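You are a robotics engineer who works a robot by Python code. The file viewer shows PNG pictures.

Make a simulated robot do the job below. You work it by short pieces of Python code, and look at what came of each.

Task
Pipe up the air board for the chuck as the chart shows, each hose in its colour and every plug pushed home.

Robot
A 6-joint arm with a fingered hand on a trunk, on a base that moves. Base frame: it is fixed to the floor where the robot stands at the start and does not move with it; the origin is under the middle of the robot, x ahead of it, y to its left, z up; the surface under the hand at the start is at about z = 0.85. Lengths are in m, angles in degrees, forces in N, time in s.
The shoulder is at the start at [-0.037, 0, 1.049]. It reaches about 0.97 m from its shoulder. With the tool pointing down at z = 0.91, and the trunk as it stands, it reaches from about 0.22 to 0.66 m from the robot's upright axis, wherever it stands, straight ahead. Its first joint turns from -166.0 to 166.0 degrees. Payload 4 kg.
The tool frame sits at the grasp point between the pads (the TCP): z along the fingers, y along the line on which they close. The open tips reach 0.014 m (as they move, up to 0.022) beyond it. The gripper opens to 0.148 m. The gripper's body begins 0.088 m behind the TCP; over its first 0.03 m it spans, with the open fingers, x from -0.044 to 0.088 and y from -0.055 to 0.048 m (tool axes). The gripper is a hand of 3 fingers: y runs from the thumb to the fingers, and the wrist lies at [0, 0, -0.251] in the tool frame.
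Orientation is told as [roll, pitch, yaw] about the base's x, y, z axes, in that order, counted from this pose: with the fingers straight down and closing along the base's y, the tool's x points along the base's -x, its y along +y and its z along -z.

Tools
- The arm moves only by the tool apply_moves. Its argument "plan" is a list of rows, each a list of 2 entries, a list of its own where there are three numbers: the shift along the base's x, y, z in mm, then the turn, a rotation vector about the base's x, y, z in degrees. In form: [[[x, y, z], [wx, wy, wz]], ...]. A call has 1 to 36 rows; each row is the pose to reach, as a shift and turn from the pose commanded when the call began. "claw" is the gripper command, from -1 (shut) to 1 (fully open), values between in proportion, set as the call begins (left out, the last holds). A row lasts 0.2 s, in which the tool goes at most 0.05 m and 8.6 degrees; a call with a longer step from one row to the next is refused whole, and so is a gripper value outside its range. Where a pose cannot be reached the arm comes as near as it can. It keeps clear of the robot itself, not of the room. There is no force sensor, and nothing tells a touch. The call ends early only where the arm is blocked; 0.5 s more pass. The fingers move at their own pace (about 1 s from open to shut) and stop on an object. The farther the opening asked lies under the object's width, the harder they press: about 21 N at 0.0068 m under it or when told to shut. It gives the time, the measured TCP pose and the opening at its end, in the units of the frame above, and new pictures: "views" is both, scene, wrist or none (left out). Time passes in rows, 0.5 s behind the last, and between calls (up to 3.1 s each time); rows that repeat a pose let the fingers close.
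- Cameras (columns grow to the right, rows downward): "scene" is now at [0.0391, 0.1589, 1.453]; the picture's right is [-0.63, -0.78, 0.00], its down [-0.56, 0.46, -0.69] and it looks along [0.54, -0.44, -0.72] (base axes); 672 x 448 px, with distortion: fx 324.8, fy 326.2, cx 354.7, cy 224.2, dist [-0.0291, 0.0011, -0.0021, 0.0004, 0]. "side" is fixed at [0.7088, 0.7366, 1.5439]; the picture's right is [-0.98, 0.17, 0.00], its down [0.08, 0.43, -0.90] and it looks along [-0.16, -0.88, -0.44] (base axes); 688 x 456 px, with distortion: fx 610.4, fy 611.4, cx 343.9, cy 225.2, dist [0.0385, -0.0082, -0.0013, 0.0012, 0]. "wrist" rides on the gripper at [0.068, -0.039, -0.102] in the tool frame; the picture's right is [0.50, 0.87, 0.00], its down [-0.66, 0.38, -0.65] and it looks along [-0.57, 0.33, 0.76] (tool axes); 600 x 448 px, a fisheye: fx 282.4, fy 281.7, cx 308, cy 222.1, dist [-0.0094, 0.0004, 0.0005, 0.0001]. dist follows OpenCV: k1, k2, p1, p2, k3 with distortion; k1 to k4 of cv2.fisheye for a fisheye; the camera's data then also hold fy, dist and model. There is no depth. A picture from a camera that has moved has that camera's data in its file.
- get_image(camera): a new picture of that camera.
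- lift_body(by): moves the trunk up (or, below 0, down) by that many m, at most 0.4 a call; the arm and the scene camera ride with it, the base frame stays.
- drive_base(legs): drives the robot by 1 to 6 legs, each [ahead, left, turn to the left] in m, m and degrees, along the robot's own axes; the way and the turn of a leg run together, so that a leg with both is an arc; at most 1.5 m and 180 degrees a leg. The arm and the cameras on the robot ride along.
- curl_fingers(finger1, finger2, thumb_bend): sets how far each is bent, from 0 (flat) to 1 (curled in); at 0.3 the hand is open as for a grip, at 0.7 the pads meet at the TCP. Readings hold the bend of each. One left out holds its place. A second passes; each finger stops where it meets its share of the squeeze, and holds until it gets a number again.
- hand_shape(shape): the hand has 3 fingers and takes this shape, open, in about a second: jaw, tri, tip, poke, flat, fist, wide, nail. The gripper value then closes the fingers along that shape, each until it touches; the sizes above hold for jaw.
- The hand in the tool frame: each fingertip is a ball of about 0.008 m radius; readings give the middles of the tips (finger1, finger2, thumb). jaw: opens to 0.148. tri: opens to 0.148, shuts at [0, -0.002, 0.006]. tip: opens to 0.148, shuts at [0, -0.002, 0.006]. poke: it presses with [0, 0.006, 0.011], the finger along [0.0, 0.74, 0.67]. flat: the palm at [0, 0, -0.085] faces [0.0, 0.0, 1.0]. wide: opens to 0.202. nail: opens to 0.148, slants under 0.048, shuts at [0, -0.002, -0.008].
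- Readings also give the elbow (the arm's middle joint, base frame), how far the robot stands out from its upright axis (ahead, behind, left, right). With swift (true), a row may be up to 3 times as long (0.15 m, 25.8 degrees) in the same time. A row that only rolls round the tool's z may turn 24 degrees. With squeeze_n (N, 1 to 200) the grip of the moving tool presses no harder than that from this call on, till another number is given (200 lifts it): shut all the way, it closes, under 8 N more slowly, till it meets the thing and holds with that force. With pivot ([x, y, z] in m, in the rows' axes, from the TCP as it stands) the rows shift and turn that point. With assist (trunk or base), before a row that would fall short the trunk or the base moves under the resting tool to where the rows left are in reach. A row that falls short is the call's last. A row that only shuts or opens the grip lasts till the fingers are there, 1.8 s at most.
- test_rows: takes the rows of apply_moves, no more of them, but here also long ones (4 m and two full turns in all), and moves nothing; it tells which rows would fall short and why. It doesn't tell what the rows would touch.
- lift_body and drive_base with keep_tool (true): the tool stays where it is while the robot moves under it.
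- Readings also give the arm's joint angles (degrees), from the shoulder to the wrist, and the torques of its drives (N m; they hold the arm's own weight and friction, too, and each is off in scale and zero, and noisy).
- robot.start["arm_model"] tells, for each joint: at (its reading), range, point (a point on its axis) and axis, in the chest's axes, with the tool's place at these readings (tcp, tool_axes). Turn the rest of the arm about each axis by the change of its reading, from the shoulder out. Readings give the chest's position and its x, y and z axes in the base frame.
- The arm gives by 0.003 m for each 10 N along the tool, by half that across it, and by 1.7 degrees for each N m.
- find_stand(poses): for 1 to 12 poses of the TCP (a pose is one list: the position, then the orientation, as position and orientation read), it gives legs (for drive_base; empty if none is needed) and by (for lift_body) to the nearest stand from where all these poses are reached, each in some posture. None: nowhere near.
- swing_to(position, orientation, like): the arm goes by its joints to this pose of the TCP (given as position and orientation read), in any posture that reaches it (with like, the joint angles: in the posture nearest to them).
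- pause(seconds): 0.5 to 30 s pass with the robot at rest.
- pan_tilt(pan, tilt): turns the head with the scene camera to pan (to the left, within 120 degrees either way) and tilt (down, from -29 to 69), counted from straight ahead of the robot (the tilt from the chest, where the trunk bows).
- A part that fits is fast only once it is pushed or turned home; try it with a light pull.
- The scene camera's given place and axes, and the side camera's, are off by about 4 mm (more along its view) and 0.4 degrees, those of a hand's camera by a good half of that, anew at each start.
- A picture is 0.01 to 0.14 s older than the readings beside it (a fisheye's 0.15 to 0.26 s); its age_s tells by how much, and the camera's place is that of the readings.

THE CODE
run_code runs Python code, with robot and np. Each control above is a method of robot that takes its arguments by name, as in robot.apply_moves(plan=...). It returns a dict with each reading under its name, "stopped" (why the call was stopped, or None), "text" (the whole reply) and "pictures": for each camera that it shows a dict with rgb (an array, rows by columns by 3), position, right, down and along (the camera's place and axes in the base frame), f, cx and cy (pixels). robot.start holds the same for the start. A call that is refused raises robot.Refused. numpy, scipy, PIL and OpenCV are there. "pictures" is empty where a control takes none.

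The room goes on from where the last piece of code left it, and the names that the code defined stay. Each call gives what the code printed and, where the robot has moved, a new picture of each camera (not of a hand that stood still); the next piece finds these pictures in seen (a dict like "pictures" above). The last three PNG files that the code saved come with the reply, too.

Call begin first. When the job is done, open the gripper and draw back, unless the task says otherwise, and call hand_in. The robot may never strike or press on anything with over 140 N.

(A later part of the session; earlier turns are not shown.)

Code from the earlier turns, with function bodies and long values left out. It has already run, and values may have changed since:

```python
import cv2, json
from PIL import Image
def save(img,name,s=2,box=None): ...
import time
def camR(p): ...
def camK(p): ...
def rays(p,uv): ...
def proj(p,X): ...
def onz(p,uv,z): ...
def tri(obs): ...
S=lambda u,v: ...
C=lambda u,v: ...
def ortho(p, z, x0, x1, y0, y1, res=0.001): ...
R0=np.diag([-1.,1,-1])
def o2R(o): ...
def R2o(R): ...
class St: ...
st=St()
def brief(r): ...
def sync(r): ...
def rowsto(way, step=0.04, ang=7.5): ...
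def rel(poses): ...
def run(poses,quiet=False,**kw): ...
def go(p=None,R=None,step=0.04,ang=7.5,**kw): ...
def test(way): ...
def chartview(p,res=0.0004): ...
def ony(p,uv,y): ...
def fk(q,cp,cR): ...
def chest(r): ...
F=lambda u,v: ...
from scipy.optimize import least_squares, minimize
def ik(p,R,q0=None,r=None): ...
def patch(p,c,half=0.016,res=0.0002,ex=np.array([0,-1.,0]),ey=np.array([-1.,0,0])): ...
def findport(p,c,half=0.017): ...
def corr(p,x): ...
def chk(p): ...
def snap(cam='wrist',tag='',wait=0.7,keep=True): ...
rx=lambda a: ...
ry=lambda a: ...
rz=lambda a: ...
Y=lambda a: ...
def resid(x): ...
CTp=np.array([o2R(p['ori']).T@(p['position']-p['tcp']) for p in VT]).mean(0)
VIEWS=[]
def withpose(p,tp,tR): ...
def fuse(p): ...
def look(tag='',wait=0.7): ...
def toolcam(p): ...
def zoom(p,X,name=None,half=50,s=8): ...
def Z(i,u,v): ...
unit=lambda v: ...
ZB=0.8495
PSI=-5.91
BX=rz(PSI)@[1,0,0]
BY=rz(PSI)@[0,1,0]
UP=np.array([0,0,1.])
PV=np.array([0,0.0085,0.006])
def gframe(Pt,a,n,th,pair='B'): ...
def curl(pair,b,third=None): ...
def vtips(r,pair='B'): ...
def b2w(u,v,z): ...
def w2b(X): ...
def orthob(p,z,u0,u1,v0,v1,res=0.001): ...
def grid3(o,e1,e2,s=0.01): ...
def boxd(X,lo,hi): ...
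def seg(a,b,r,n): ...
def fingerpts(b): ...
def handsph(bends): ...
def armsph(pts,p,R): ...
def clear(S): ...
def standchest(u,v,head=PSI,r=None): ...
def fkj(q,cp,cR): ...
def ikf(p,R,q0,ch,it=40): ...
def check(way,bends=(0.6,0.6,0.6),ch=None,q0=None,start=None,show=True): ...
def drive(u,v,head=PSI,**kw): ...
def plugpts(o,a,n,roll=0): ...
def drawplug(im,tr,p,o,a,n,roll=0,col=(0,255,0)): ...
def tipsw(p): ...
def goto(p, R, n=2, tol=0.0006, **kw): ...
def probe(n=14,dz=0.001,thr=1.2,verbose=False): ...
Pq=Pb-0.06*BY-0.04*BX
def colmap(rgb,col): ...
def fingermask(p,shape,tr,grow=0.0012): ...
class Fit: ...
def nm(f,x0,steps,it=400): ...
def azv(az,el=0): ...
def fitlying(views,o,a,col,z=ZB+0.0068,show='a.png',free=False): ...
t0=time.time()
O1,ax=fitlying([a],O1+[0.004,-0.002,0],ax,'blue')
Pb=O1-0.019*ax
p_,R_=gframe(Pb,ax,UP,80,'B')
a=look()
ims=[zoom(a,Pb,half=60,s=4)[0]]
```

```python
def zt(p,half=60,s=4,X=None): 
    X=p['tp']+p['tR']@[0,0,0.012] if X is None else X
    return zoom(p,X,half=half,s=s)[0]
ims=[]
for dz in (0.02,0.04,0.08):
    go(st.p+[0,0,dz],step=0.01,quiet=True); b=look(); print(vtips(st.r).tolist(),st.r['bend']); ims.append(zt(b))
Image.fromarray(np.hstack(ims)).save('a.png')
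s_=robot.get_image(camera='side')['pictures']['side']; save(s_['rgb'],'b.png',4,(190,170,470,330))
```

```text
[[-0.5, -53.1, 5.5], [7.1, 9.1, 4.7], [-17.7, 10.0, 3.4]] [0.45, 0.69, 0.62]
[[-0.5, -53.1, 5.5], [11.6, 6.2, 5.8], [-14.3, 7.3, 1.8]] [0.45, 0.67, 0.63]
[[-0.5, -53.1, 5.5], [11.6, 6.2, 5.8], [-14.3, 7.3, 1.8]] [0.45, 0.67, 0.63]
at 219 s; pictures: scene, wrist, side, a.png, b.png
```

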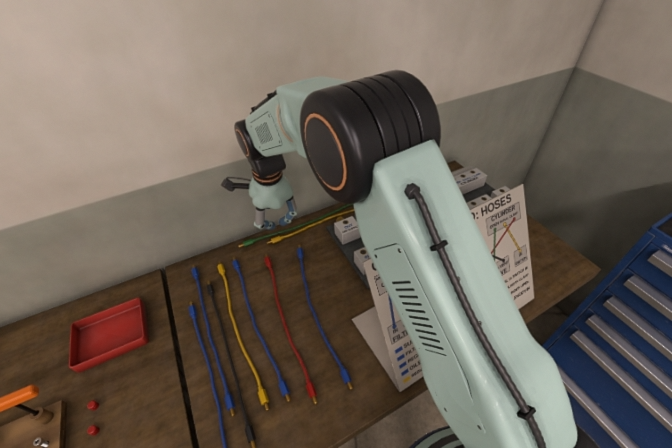

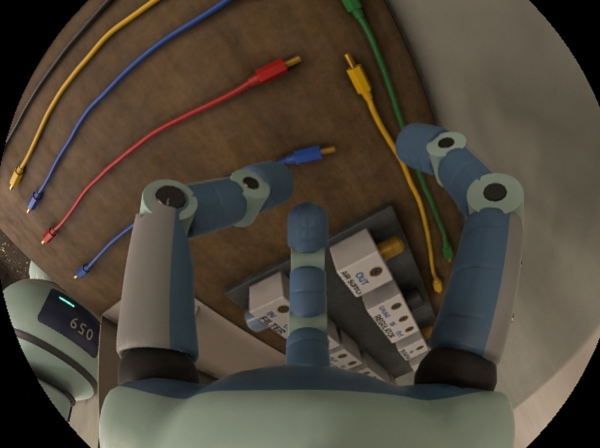

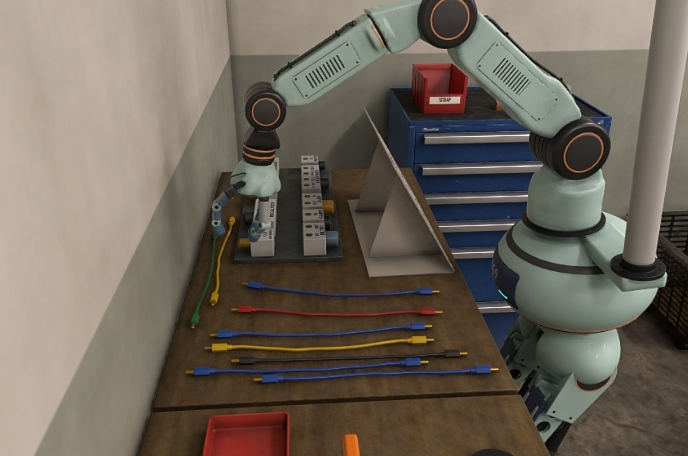

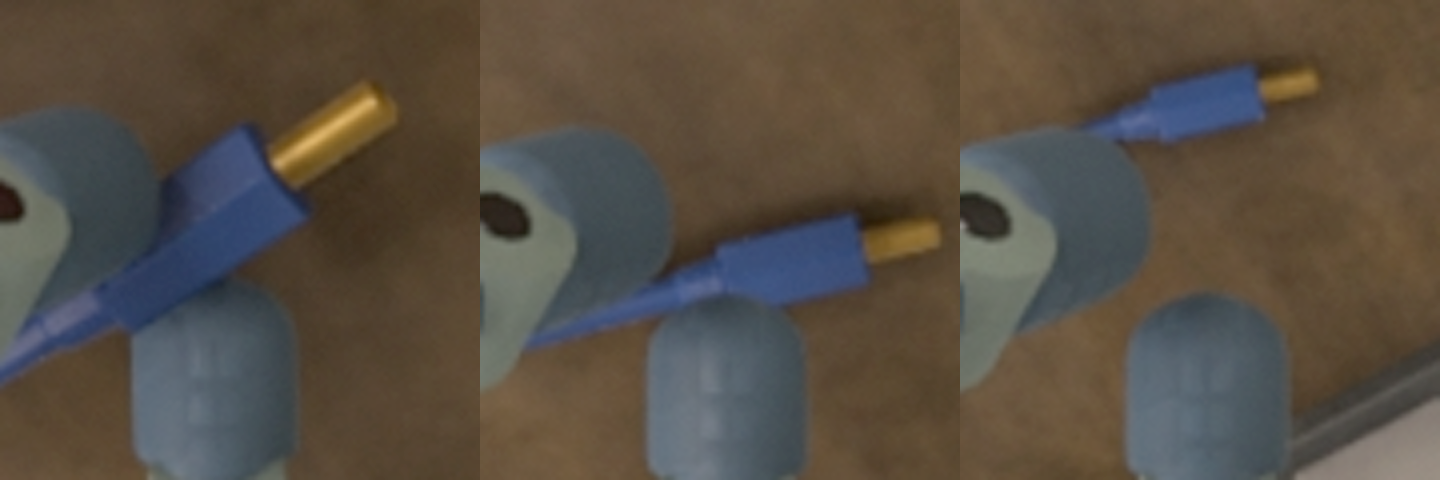

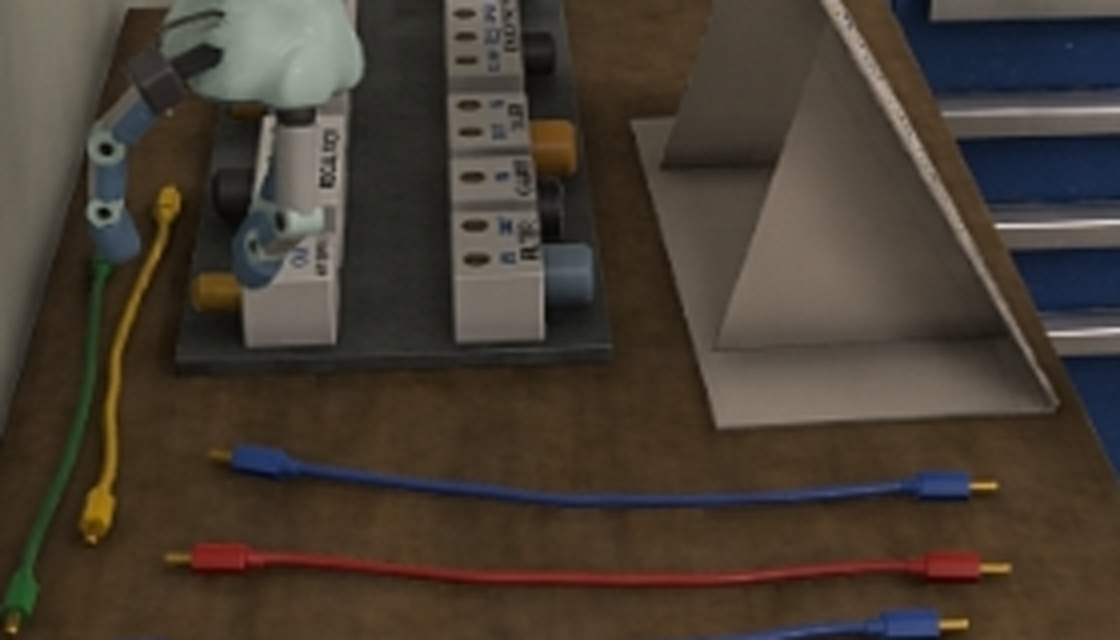

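```python
a=VIEWS[-1]
X=onz(a,[(321,152),(295,158)],0.856); 
O1,ax=fitlying([a,VIEWS[-2]],X[0],X[0]-X[1],'blue')
robot.hand_shape(shape='nail'); go(claw=-0.6,quiet=True)
def nframe(Pt,a,n,th,pair='A',rho=0.0165):
    global PV
    old=PV; PV=np.array([0,rho/2,-0.008]); out=gframe(Pt,a,n,th,pair); PV=old; return out
Pb=O1-0.021*ax; Pb[2]=ZB+0.010
for pr in 'AB':
  p_,R_=nframe(Pb,ax,UP,55,pr); pd,Rd=nframe(Pb+[0,0,0.15],ax,UP,90,pr)
  for v in [0.0,0.119,0.3,0.45]:
    ch=standchest(-0.505,v); q0,e,_=ikf(pd,Rd,[0,35,0,80,0,60,0],ch); q0[6]=(q0[6]+180)%360-180
    print(pr,v,q0.round(0),end=' '); check([(p_+[0,0,0.1],R_),(p_,R_)],ch=ch,q0=q0,start=(pd,Rd),bends=(.65,0.65,0.65))
```

```text
plug o [ 0.7106 -0.3947  0.8563] b [131.  129.5 856.3] az -24.0 el 0.0 score 941
A 0.0 [ -12.   47.    0.   60.   -1.   67. -149.] end [-20.  49.   0.  95. -87.  22. -63.] e 0.0000 marg [144.  69.  50.  77.  57.  26.] min|J6| 22 jump 21 arm {'chart': 58} hand {'bench': -10}
A 0.119 [  -2.   44.    0.   66.   -0.   65. -160.] end [  -7.   46.    0.  101. -111.   15.  -48.] e 0.0000 marg [157.  72.  44.  53.  60.  14.] min|J6| 15 jump 33 arm {'chart': 71} hand {'bench': -10}
A 0.3 [  15.   48.    0.   58.    2.   68. -177.] end [  13.   47.    0.   99. -165.    7.  -10.] e 0.0000 marg [150.  71.  47.  -1.  58.  -5.] min|J6| 2 jump 74 arm {} hand {'bench': -10}
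A 0.45 [ 26.  65.   0.  25.   3.  85. 171.] end [28. 53.  0. 86. 79.  8. 95.] e 0.0000 marg [136.  62.  44.  85.  47.   2.] min|J6| 8 jump 19 arm {} hand {'bench': -10}
B 0.0 [-12.  47.   0.  61.  -1.  67.  91.] end [-20.  49.   0.  95. -87.  22. 177.] e 0.0000 marg [144.  69.  50.  77.  57.  -5.] min|J6| 22 jump 22 arm {'chart': 58} hand {'bench': -10}
B 0.119 [-2. 44.  0. 66. -0. 65. 80.] end [  -7.   46.    0.  101. -111.   15.  192.] e 0.0000 marg [157.  72.  44.  53.  60. -20.] min|J6| 15 jump 33 arm {'chart': 71} hand {'bench': -10}
B 0.3 [15. 48.  0. 58.  2. 68. 63.] end [  13.   47.    0.   99. -165.    7.  230.] e 0.0000 marg [150.  71.  47.  -1.  58. -58.] min|J6| 2 jump 74 arm {} hand {'bench': -10}
B 0.45 [26. 65.  0. 26.  3. 85. 51.] end [ 28.  53.   0.  86.  79.   8. -25.] e 0.0000 marg [136.  62.  44.  85.  47. 122.] min|J6| 8 jump 19 arm {} hand {'bench': -10}
at 222 s; pictures: scene, wrist, side, a.png
```

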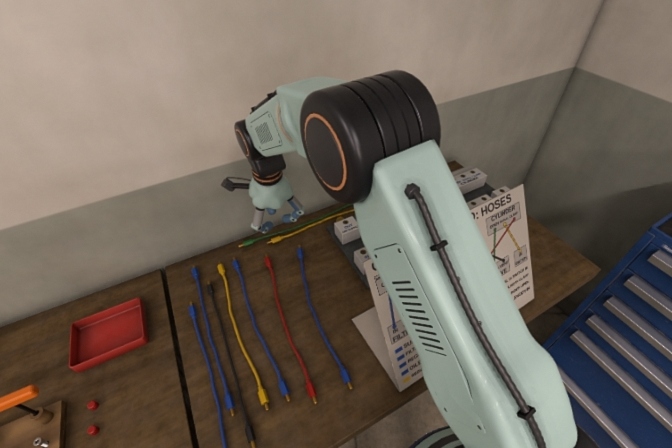

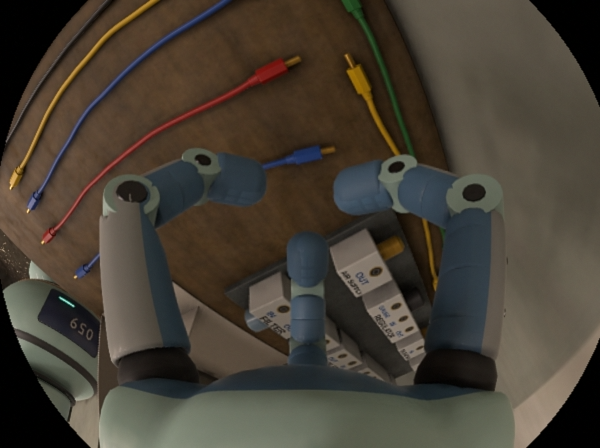

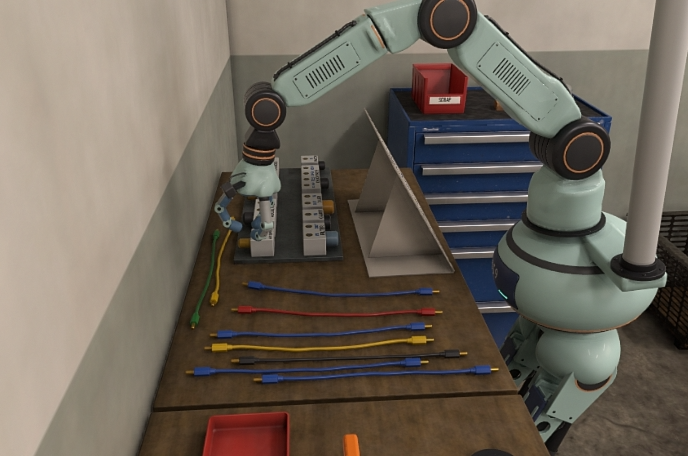

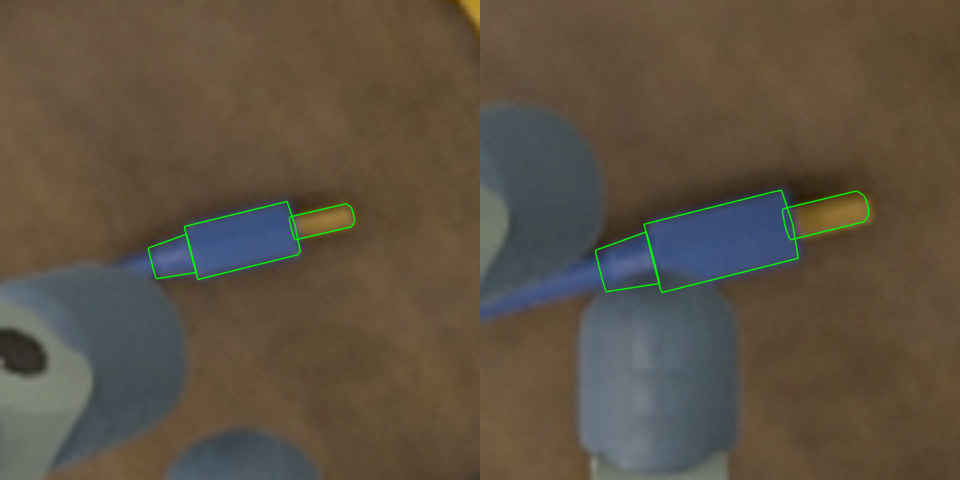

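```python
w=seen['wrist']; pc=toolcam(w)
def onplane(p,uv,n,d):
    r_=rays(p,uv); t=(d-p['position']@n)/(r_@n); return p['position']+r_*t[:,None]
d1=np.array([0.866,0.5,0]);n1=np.array([0.5,-0.866,0])
X=onplane(pc,[(474,192),(397,166)],n1,0.0085); print('nail',X@d1,X[:,2],st.r['fingertips'])
X=onplane(pc,[(492,192),(446,143),(436,199),(376,166)],n1,0.0085); print('jaw .45,.64',X@d1,X[:,2])
go(st.p+0.08*BY+[0,0,0.03],quiet=True)
drive(-0.505,0.03)
p_,R_=nframe(Pb,ax,UP,55,'A'); pd,Rd=nframe(Pb+[0,0,0.15]+0.03*BY,ax,UP,90,'A')
Rm=rz(120)@st.R
way=[(pd,Rm),(pd,Rd),(p_+[0,0,0.1]+0.03*BY,R_),(p_+[0,0,0.04],R_)]
check(way)
```

```text
nail [0.061  0.0435] [-0.0434 -0.015 ] [[0.0187, 0.0112, -0.0089], [-0.0198, 0.0108, -0.0078], [0.0, -0.0238, -0.0085]]
jaw .45,.64 [0.0657 0.0644 0.0498 0.0362] [-0.0464 -0.0142 -0.0395 -0.0091]
base [-0.5054  0.0277] -5.1 tcp [0.12   0.1691 1.0382] [-12.9, 37.4, 0.0, 72.6, -4.1, 54.8, 74.6]
end [-16.  43.   0.  99. -82.  21. -70.] e 0.0000 marg [145.  68.  48.  82.  40.  23.] min|J6| 21 jump 21 arm {'chart': 75, 'wall': 59} hand {'bench': 28}
at 226 s; pictures: scene, wrist, side
```

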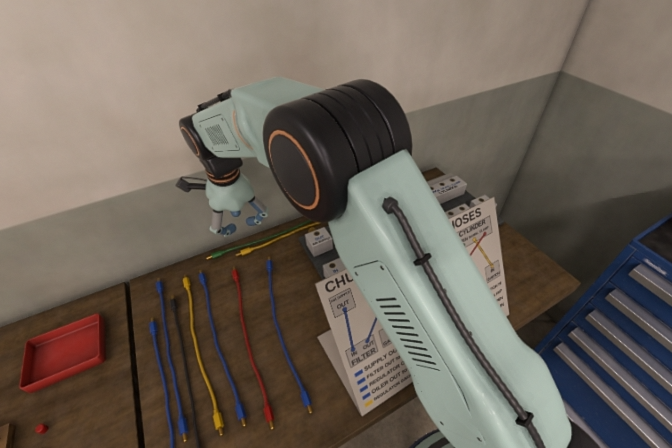

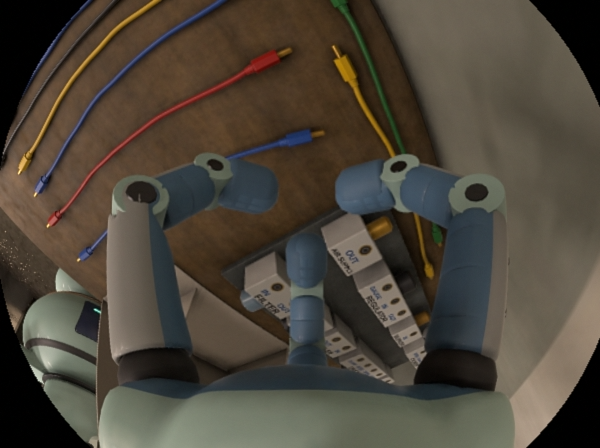

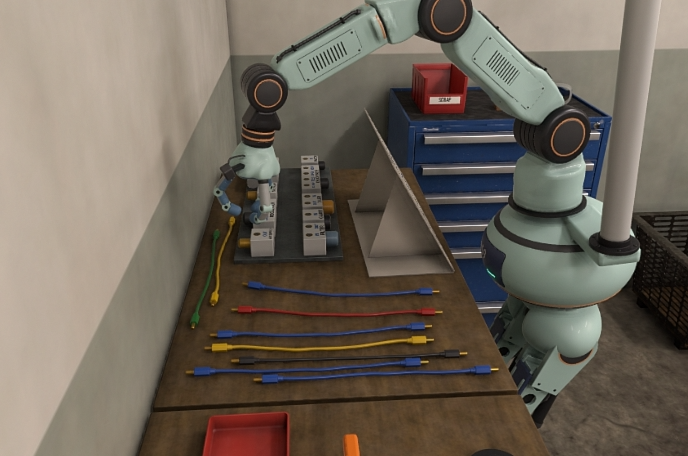

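```python
p_,R_=nframe(Pb,ax,UP,60,'A')
way=[(pd,Rm),(pd,Rd),(p_+[0,0,0.1]+0.03*BY,R_),(p_+[0,0,0.04],R_)]
check(way)
run(rowsto(way,0.03,6)); a=look()
O1,ax=fitlying([a],O1,ax,'blue')
Pb=O1-0.022*ax; Pb[2]=ZB+0.010
p_,R_=nframe(Pb,ax,UP,60,'A')
go(claw=-0.65,quiet=True)
goto(p_+[0,0,0.008],R_,n=2,step=0.01); a=probe(); print(vtips(st.r,'A'))
save(zt(a,70,6),'b.png',1)
```

```text
end [-15.  43.   0.  95. -60.  20. -92.] e 0.0000 marg [146.  68.  51. 104.  40.  23.] min|J6| 20 jump 18 arm {'wall': 59} hand {'bench': 27}
t 235.9 pos [0.7023, -0.3908, 0.8979] ori [-29.9, 0.1, 66.0] open 0.0306 J [-14.7, 43.3, 0.0, 94.9, -59.4, 20.2, -93.0] stop None
   err mm [ 0.7 -0.1  1.2] deg 0.15
plug o [ 0.711  -0.3941  0.8563] b [131.3 130.1 856.3] az -22.0 el 0.0 score 300
probe [-21.9 -21.9 -21.9 -21.9 -22.  -22.  -22.  -20.3] tips [ 9.8  9.3 25.1]
[[ 17.6  10.2  -8.6]
 [-18.3  10.2  -7.9]
 [ -0.4 -21.4  -8. ]]
at 249 s; pictures: scene, wrist, side, a.png, b.png
```

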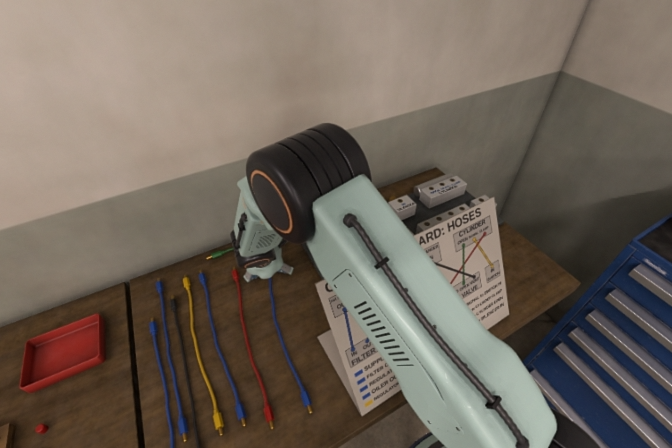

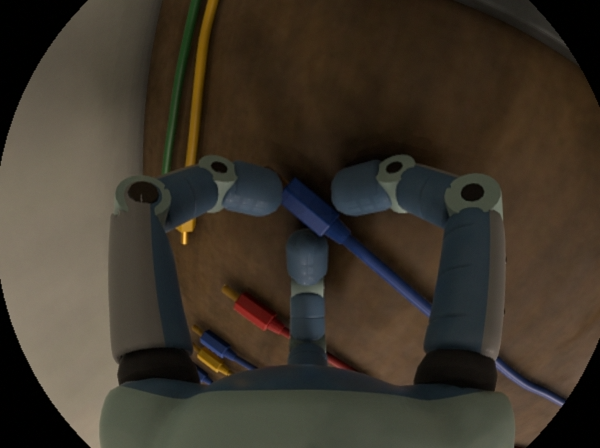

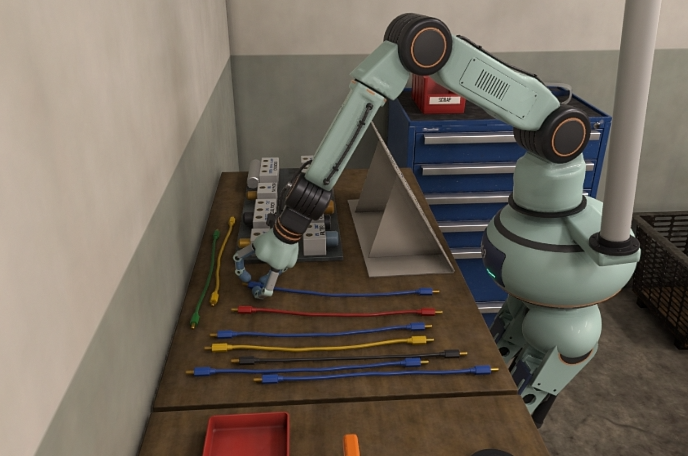

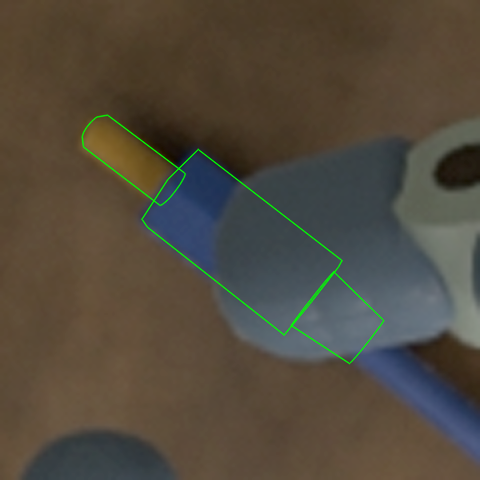

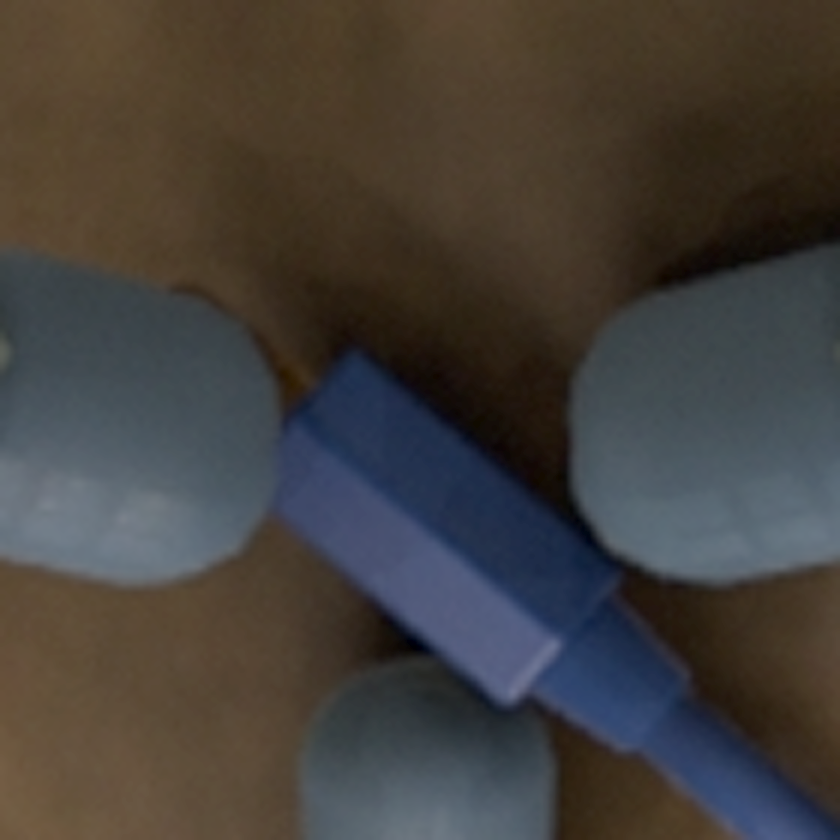

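```python
go(st.p+[0,0,0.0005],quiet=True)
r=go(claw=-1,squeeze_n=8); a=look(); print(vtips(st.r,'A').tolist(),st.r['opening'],st.r['joint torques'][1]); ims=[zt(a)]
for dz in (0.008,0.016):
    go(st.p+[0,0,dz],step=0.008,quiet=True); a=look(); print(vtips(st.r,'A').tolist(),st.r['opening']); ims.append(zt(a))
Image.fromarray(np.hstack(ims)).save('a.png')
```

```text
t 250.4 pos [0.7003, -0.3906, 0.8569] ori [-30.0, -0.2, 67.9] open 0.0177 J [-14.2, 47.7, 0.0, 94.8, -71.4, 17.0, -82.3] stop None
   err mm [-1.7  0.   0.4] deg 0.15
[[12.5, 6.2, -8.9], [-13.3, 6.5, -9.4], [0.1, -12.3, -11.2]] 0.0155 -21.28
[[12.5, 6.2, -8.9], [-13.3, 6.5, -9.4], [-0.4, -11.5, -10.0]] 0.0139
[[12.7, 6.9, -8.9], [-13.5, 6.5, -9.3], [0.8, -14.0, -8.6]] 0.0141
at 254 s; pictures: scene, wrist, side, a.png
```

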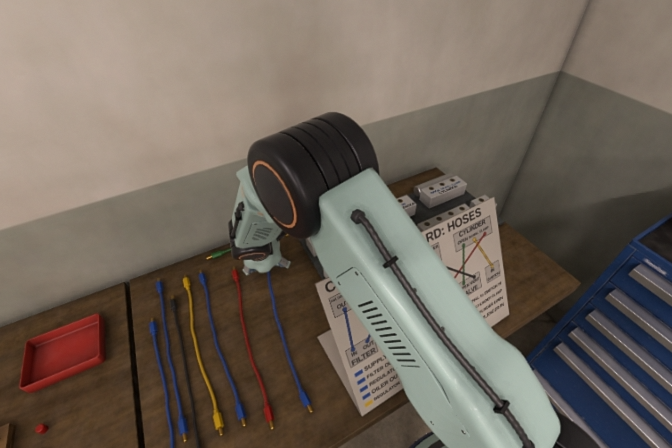

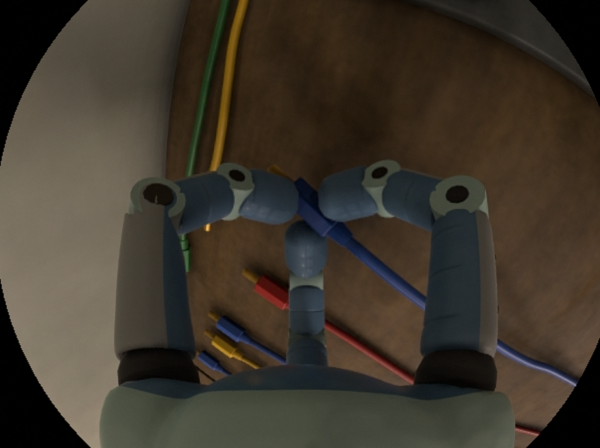

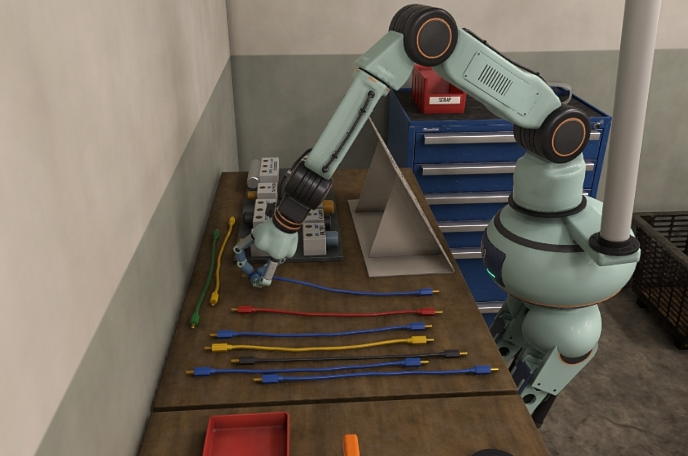

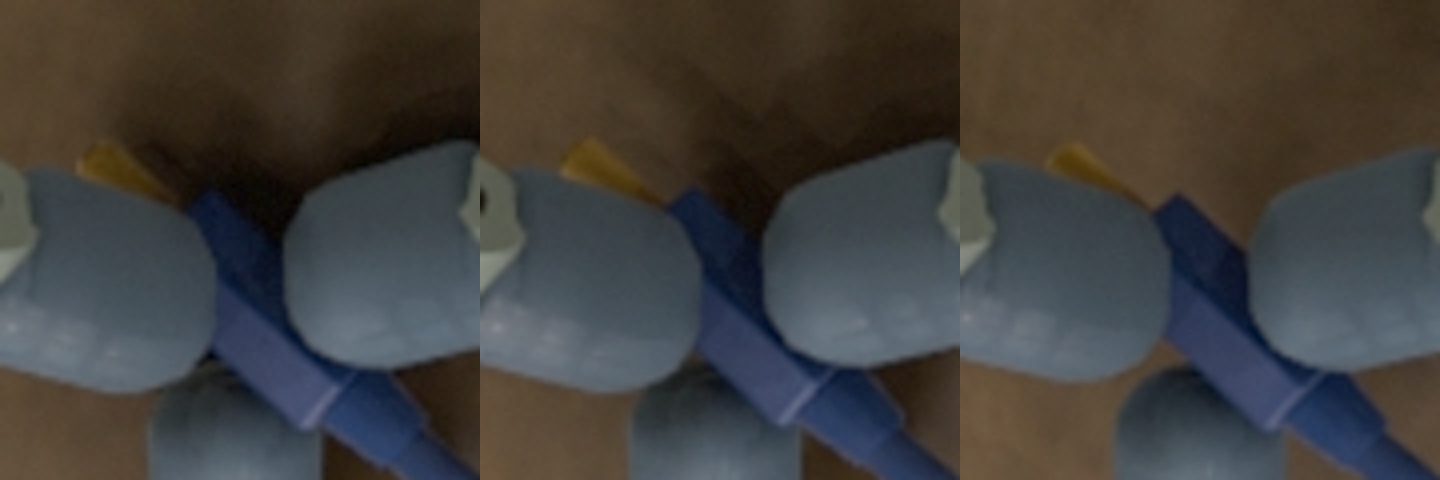

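```python
ims=[]
go(st.p+[0,0,0.03],step=0.008,quiet=True); a=look(); print(vtips(st.r,'A').tolist(),st.r['opening']); ims.append(zt(a))
for sq in (14,25):
    go(claw=-1,squeeze_n=sq,quiet=True); a=look(wait=1.0); print(sq,vtips(st.r,'A').tolist(),st.r['opening']); ims.append(zt(a))
Image.fromarray(np.hstack(ims)).save('a.png')
s_=robot.get_image(camera='side')['pictures']['side']; save(s_['rgb'],'b.png',5,(210,200,450,320))
```

```text
[[12.7, 6.9, -8.9], [-13.3, 6.9, -8.8], [0.8, -14.0, -8.6]] 0.0142
14 [[12.7, 6.9, -8.9], [-13.3, 6.4, -8.8], [-0.4, -11.5, -11.0]] 0.0133
25 [[12.7, 6.9, -8.9], [-12.2, 5.9, -8.5], [-0.2, -10.5, -11.9]] 0.0126
at 259 s; pictures: scene, wrist, side, a.png, b.png
```

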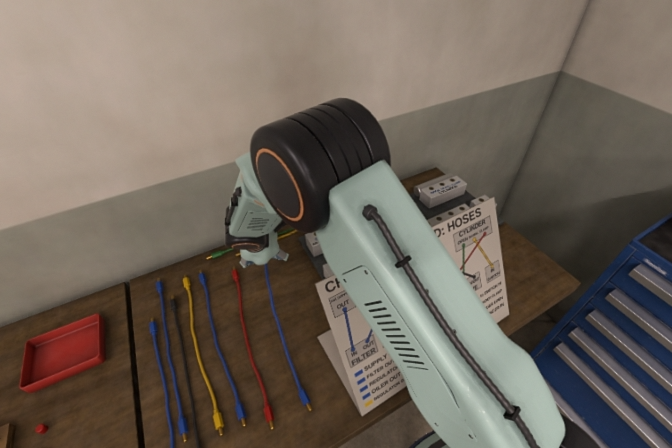

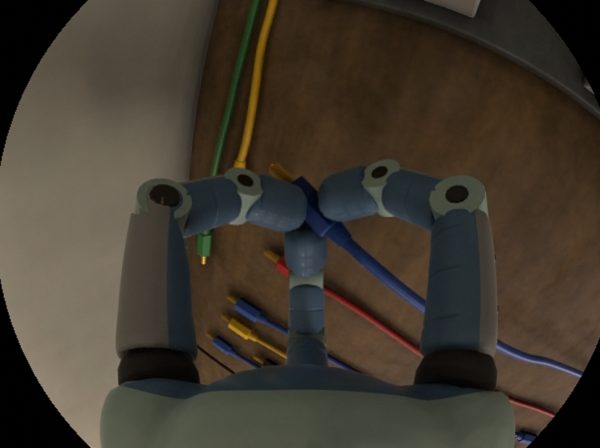

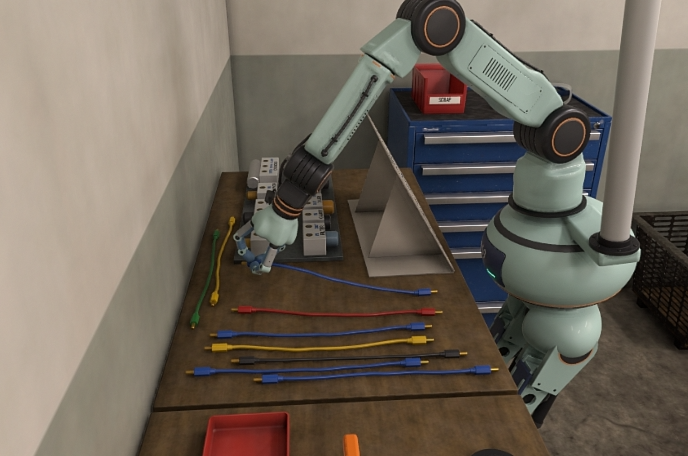

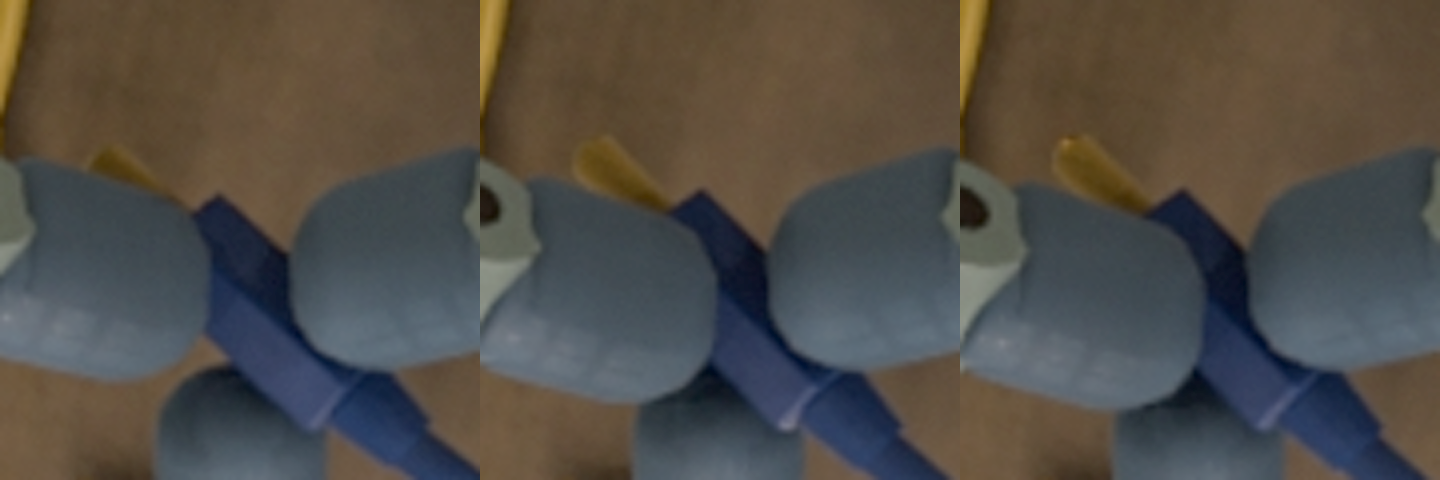

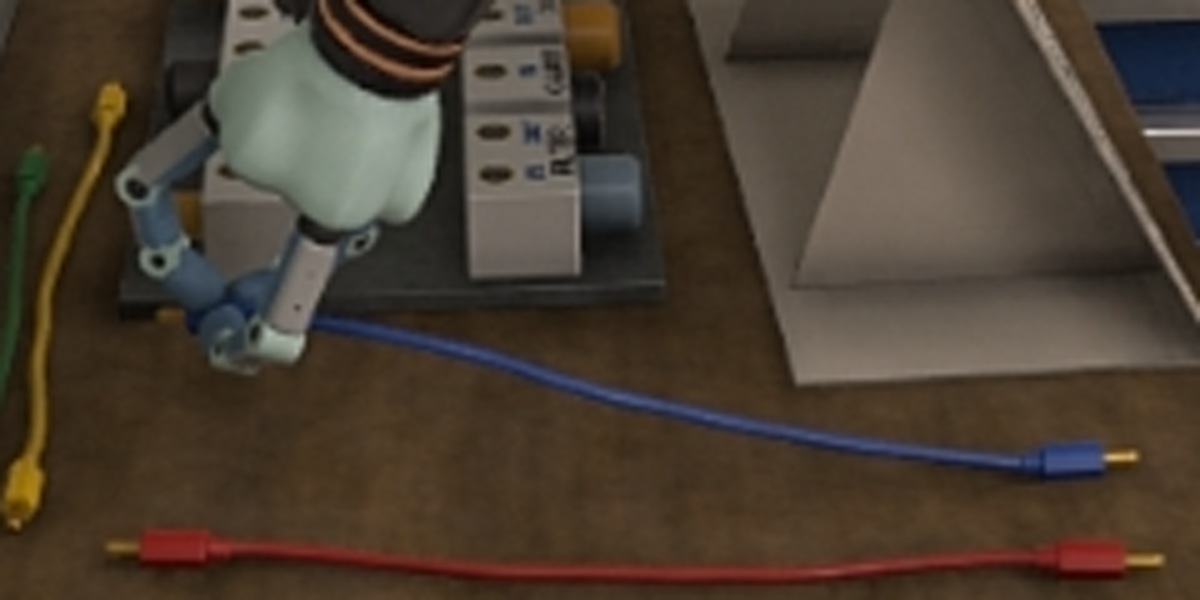

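```python
def avec(th,ph): # th toward the thumb (-y), ph toward +x
    t,f=np.radians(th),np.radians(ph); return np.array([np.sin(f),-np.sin(t)*np.cos(f),np.cos(t)*np.cos(f)])
def fithand(p,col,x0,prior='x',show='a.png',extra=(),ws=1.0,quiet=False):
    # x = grip point (3, mm; 18 mm behind the front face), th, ph, roll
    pc=toolcam(p); Ft=Fit(pc,np.array([0,-0.004,0.006]),col,half=65,wstem=ws); tips=p['tips']*1000; cen=tips.mean(0)
    Fe=[Fit(e,p['tp']+p['tR']@[0,0,0.006],col,half=30,sc=8,mask=False) for e in extra]
    def pose(x): a=avec(x[3],x[4]); return x[:3]/1000+0.018*a,a,np.array([0,-np.cos(np.radians(x[3])),-np.sin(np.radians(x[3]))]),x[5]
    def cost(x):
        o,a,n,ro=pose(x); c=-Ft.score(o,a,n,ro)
        for f in Fe: c-=8*f.score(p['tp']+p['tR']@o,p['tR']@a,p['tR']@n,ro)
        if prior=='x':
            m=(tips[0]+tips[1])/2; q=o*1000+a*np.dot(m-o*1000,a); c+=10*((q[0]-m[0])/0.7)**2+10*(x[4]/5)**2
        else:
            q=o*1000+a*np.dot(cen-o*1000,a); c+=10*(np.linalg.norm(q-cen)/0.8)**2+3*(x[3]**2+x[4]**2)/15**2
        return c
    best=None
    for ro in (0,30):
        x=np.array(x0,float); x[5]+=ro; x,s_=nm(cost,x,[2,2,2,6,4,12],it=500)
        if best is None or s_>best[1]: best=(x,s_)
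    x=best[0]; o,a,n,ro=pose(x)
    im,tr=zoom(pc,np.array([0,-0.004,0.006]),half=60,s=4); drawplug(im,tr,pc,o,a,n,ro)
    if show: Image.fromarray(im).save(show)
    if not quiet: print('inhand',x.round(1),'score %.0f'%best[1],'o',(o*1000).round(1),'tip',((o+0.0155*a)*1000).round(1))
    return dict(x=x,o=o,a=a,n=n,roll=ro,im=im)
h=fithand(a,'blue',[0,5,-4,58,0,0])
# lift and turn the tool upright, plug pointing to -v
p0,R0_=st.p.copy(),st.R.copy()
Rup=o2R([0,0,PSI])
way=[(p0+[0,0,0.05],R0_),(b2w(0.06,0.13,1.0),rz(R2o(R0_)[2])@R0),(b2w(0.02,0.11,0.99),Rup)]
check(way)
run(rowsto(way,0.015,4)); a=look()
h2=fithand(a,'blue',h['x'],show=None)
Image.fromarray(np.hstack([h['im'],h2['im']])).save('a.png')
s_=robot.get_image(camera='side')['pictures']['side']; save(s_['rgb'],'b.png',5,(210,170,450,320))
```

```text
inhand [ 0.5  7.5 -3.4 58.6  4.6  0.6] score 548 o [ 2.  -7.8  6. ] tip [  3.2 -21.   14. ]
end [ -8.  31.   0.  93.  -1.  51. -80.] e 0.0000 marg [149.  80.  51. 113.  58.  19.] min|J6| 21 jump 17 arm {} hand {}
t 265.9 pos [0.5978, -0.4027, 0.9913] ori [-0.1, -0.1, -5.9] open 0.0122 J [-8.2, 30.8, 0.0, 93.0, -1.2, 50.4, -80.3] stop None
   err mm [-0.4 -0.   1.3] deg 0.14
inhand [ 0.4  7.5 -2.9 57.8  3.8 60.6] score 459 o [ 1.6 -7.7  6.7] tip [  2.6 -20.8  14.9]
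at 267 s; pictures: scene, wrist, side, a.png, b.png
```

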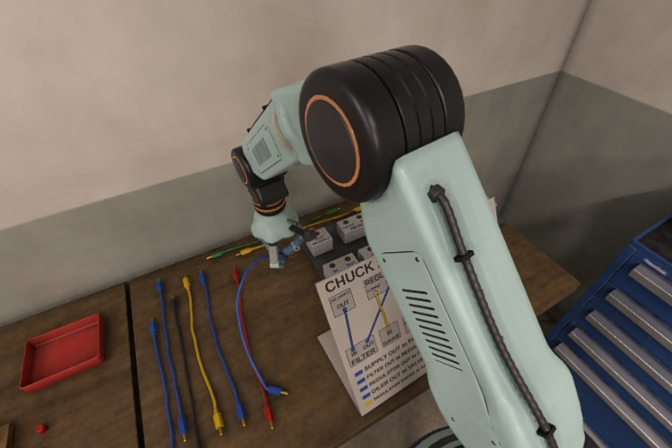

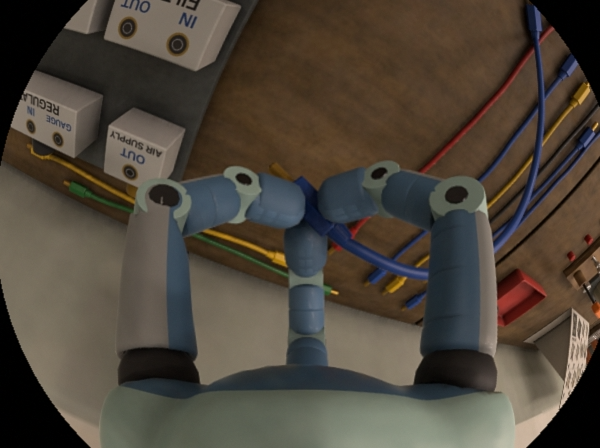

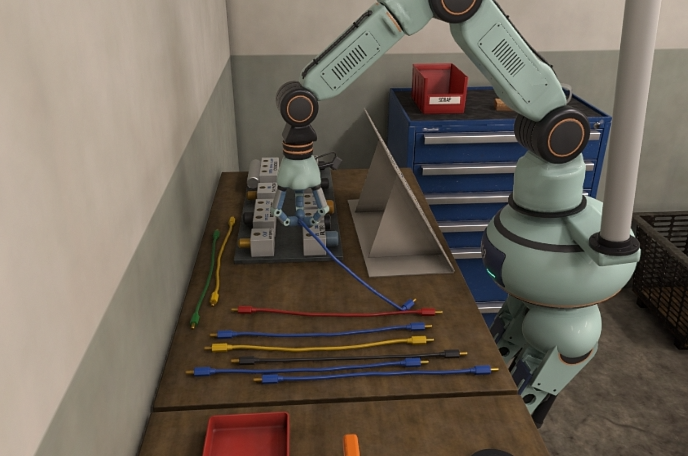

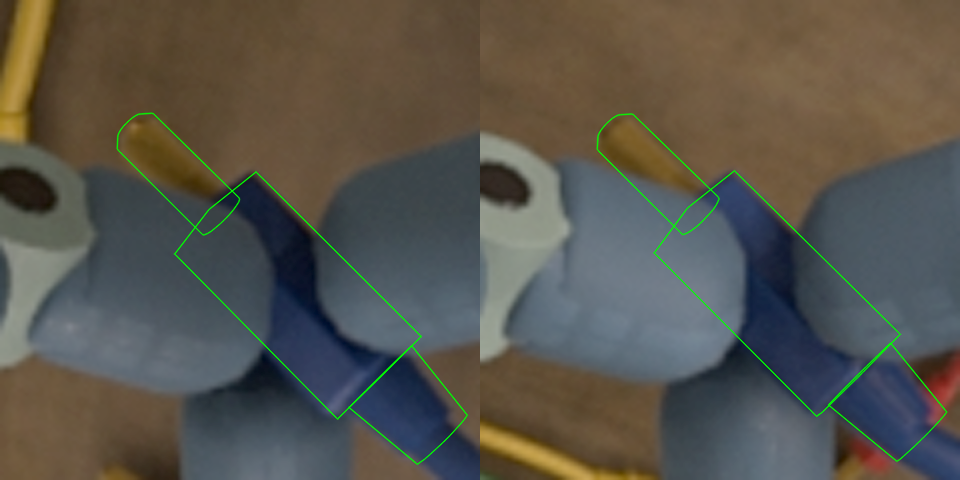

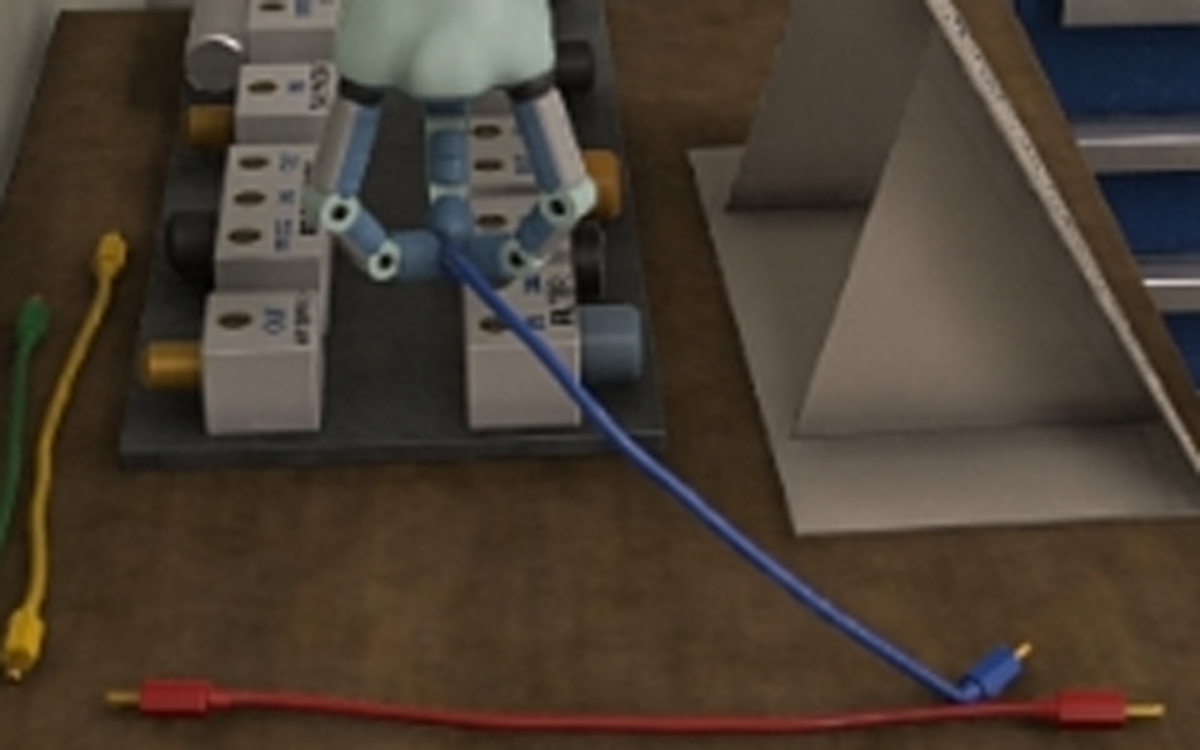

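```python
def both(name='a.png',X=None,hs=120,hc=110):
    X=st.p if X is None else X
    s_=robot.get_image(camera='side')['pictures']['side']; c_=robot.get_image(camera='scene')['pictures']['scene']
    i1=zoom(s_,X,half=hs,s=720/2/hs)[0]; i2=zoom(c_,X,half=hc,s=720/2/hc)[0]
    if name: Image.fromarray(np.hstack([i1[:719,:719],i2[:719,:719]])).save(name)
    return s_,c_
both('a.png',st.p+[-0.08,0.08,-0.08],hs=80,hc=90)
way=[(b2w(0.0,0.16,1.22),Rup)]
check(way); run(rowsto(way,0.02,4)); a=look(wait=1.5)
both('b.png',st.p+[-0.03,0.08,-0.12],hs=130,hc=120)
```

```text
end [-15.  19.   0.  73.  -1.  83. -74.] e 0.0000 marg [149.  90.  55. 163.  32.  92.] min|J6| 54 jump 5 arm {} hand {}
t 269.6 pos [0.582, -0.3509, 1.2204] ori [-0.1, -0.2, -5.9] open 0.0109 J [-14.6, 18.5, 0.0, 73.7, -1.6, 82.2, -74.5] stop None
   err mm [-1.4 -0.   0.4] deg 0.22
at 272 s; pictures: scene, wrist, side, a.png, b.png
```

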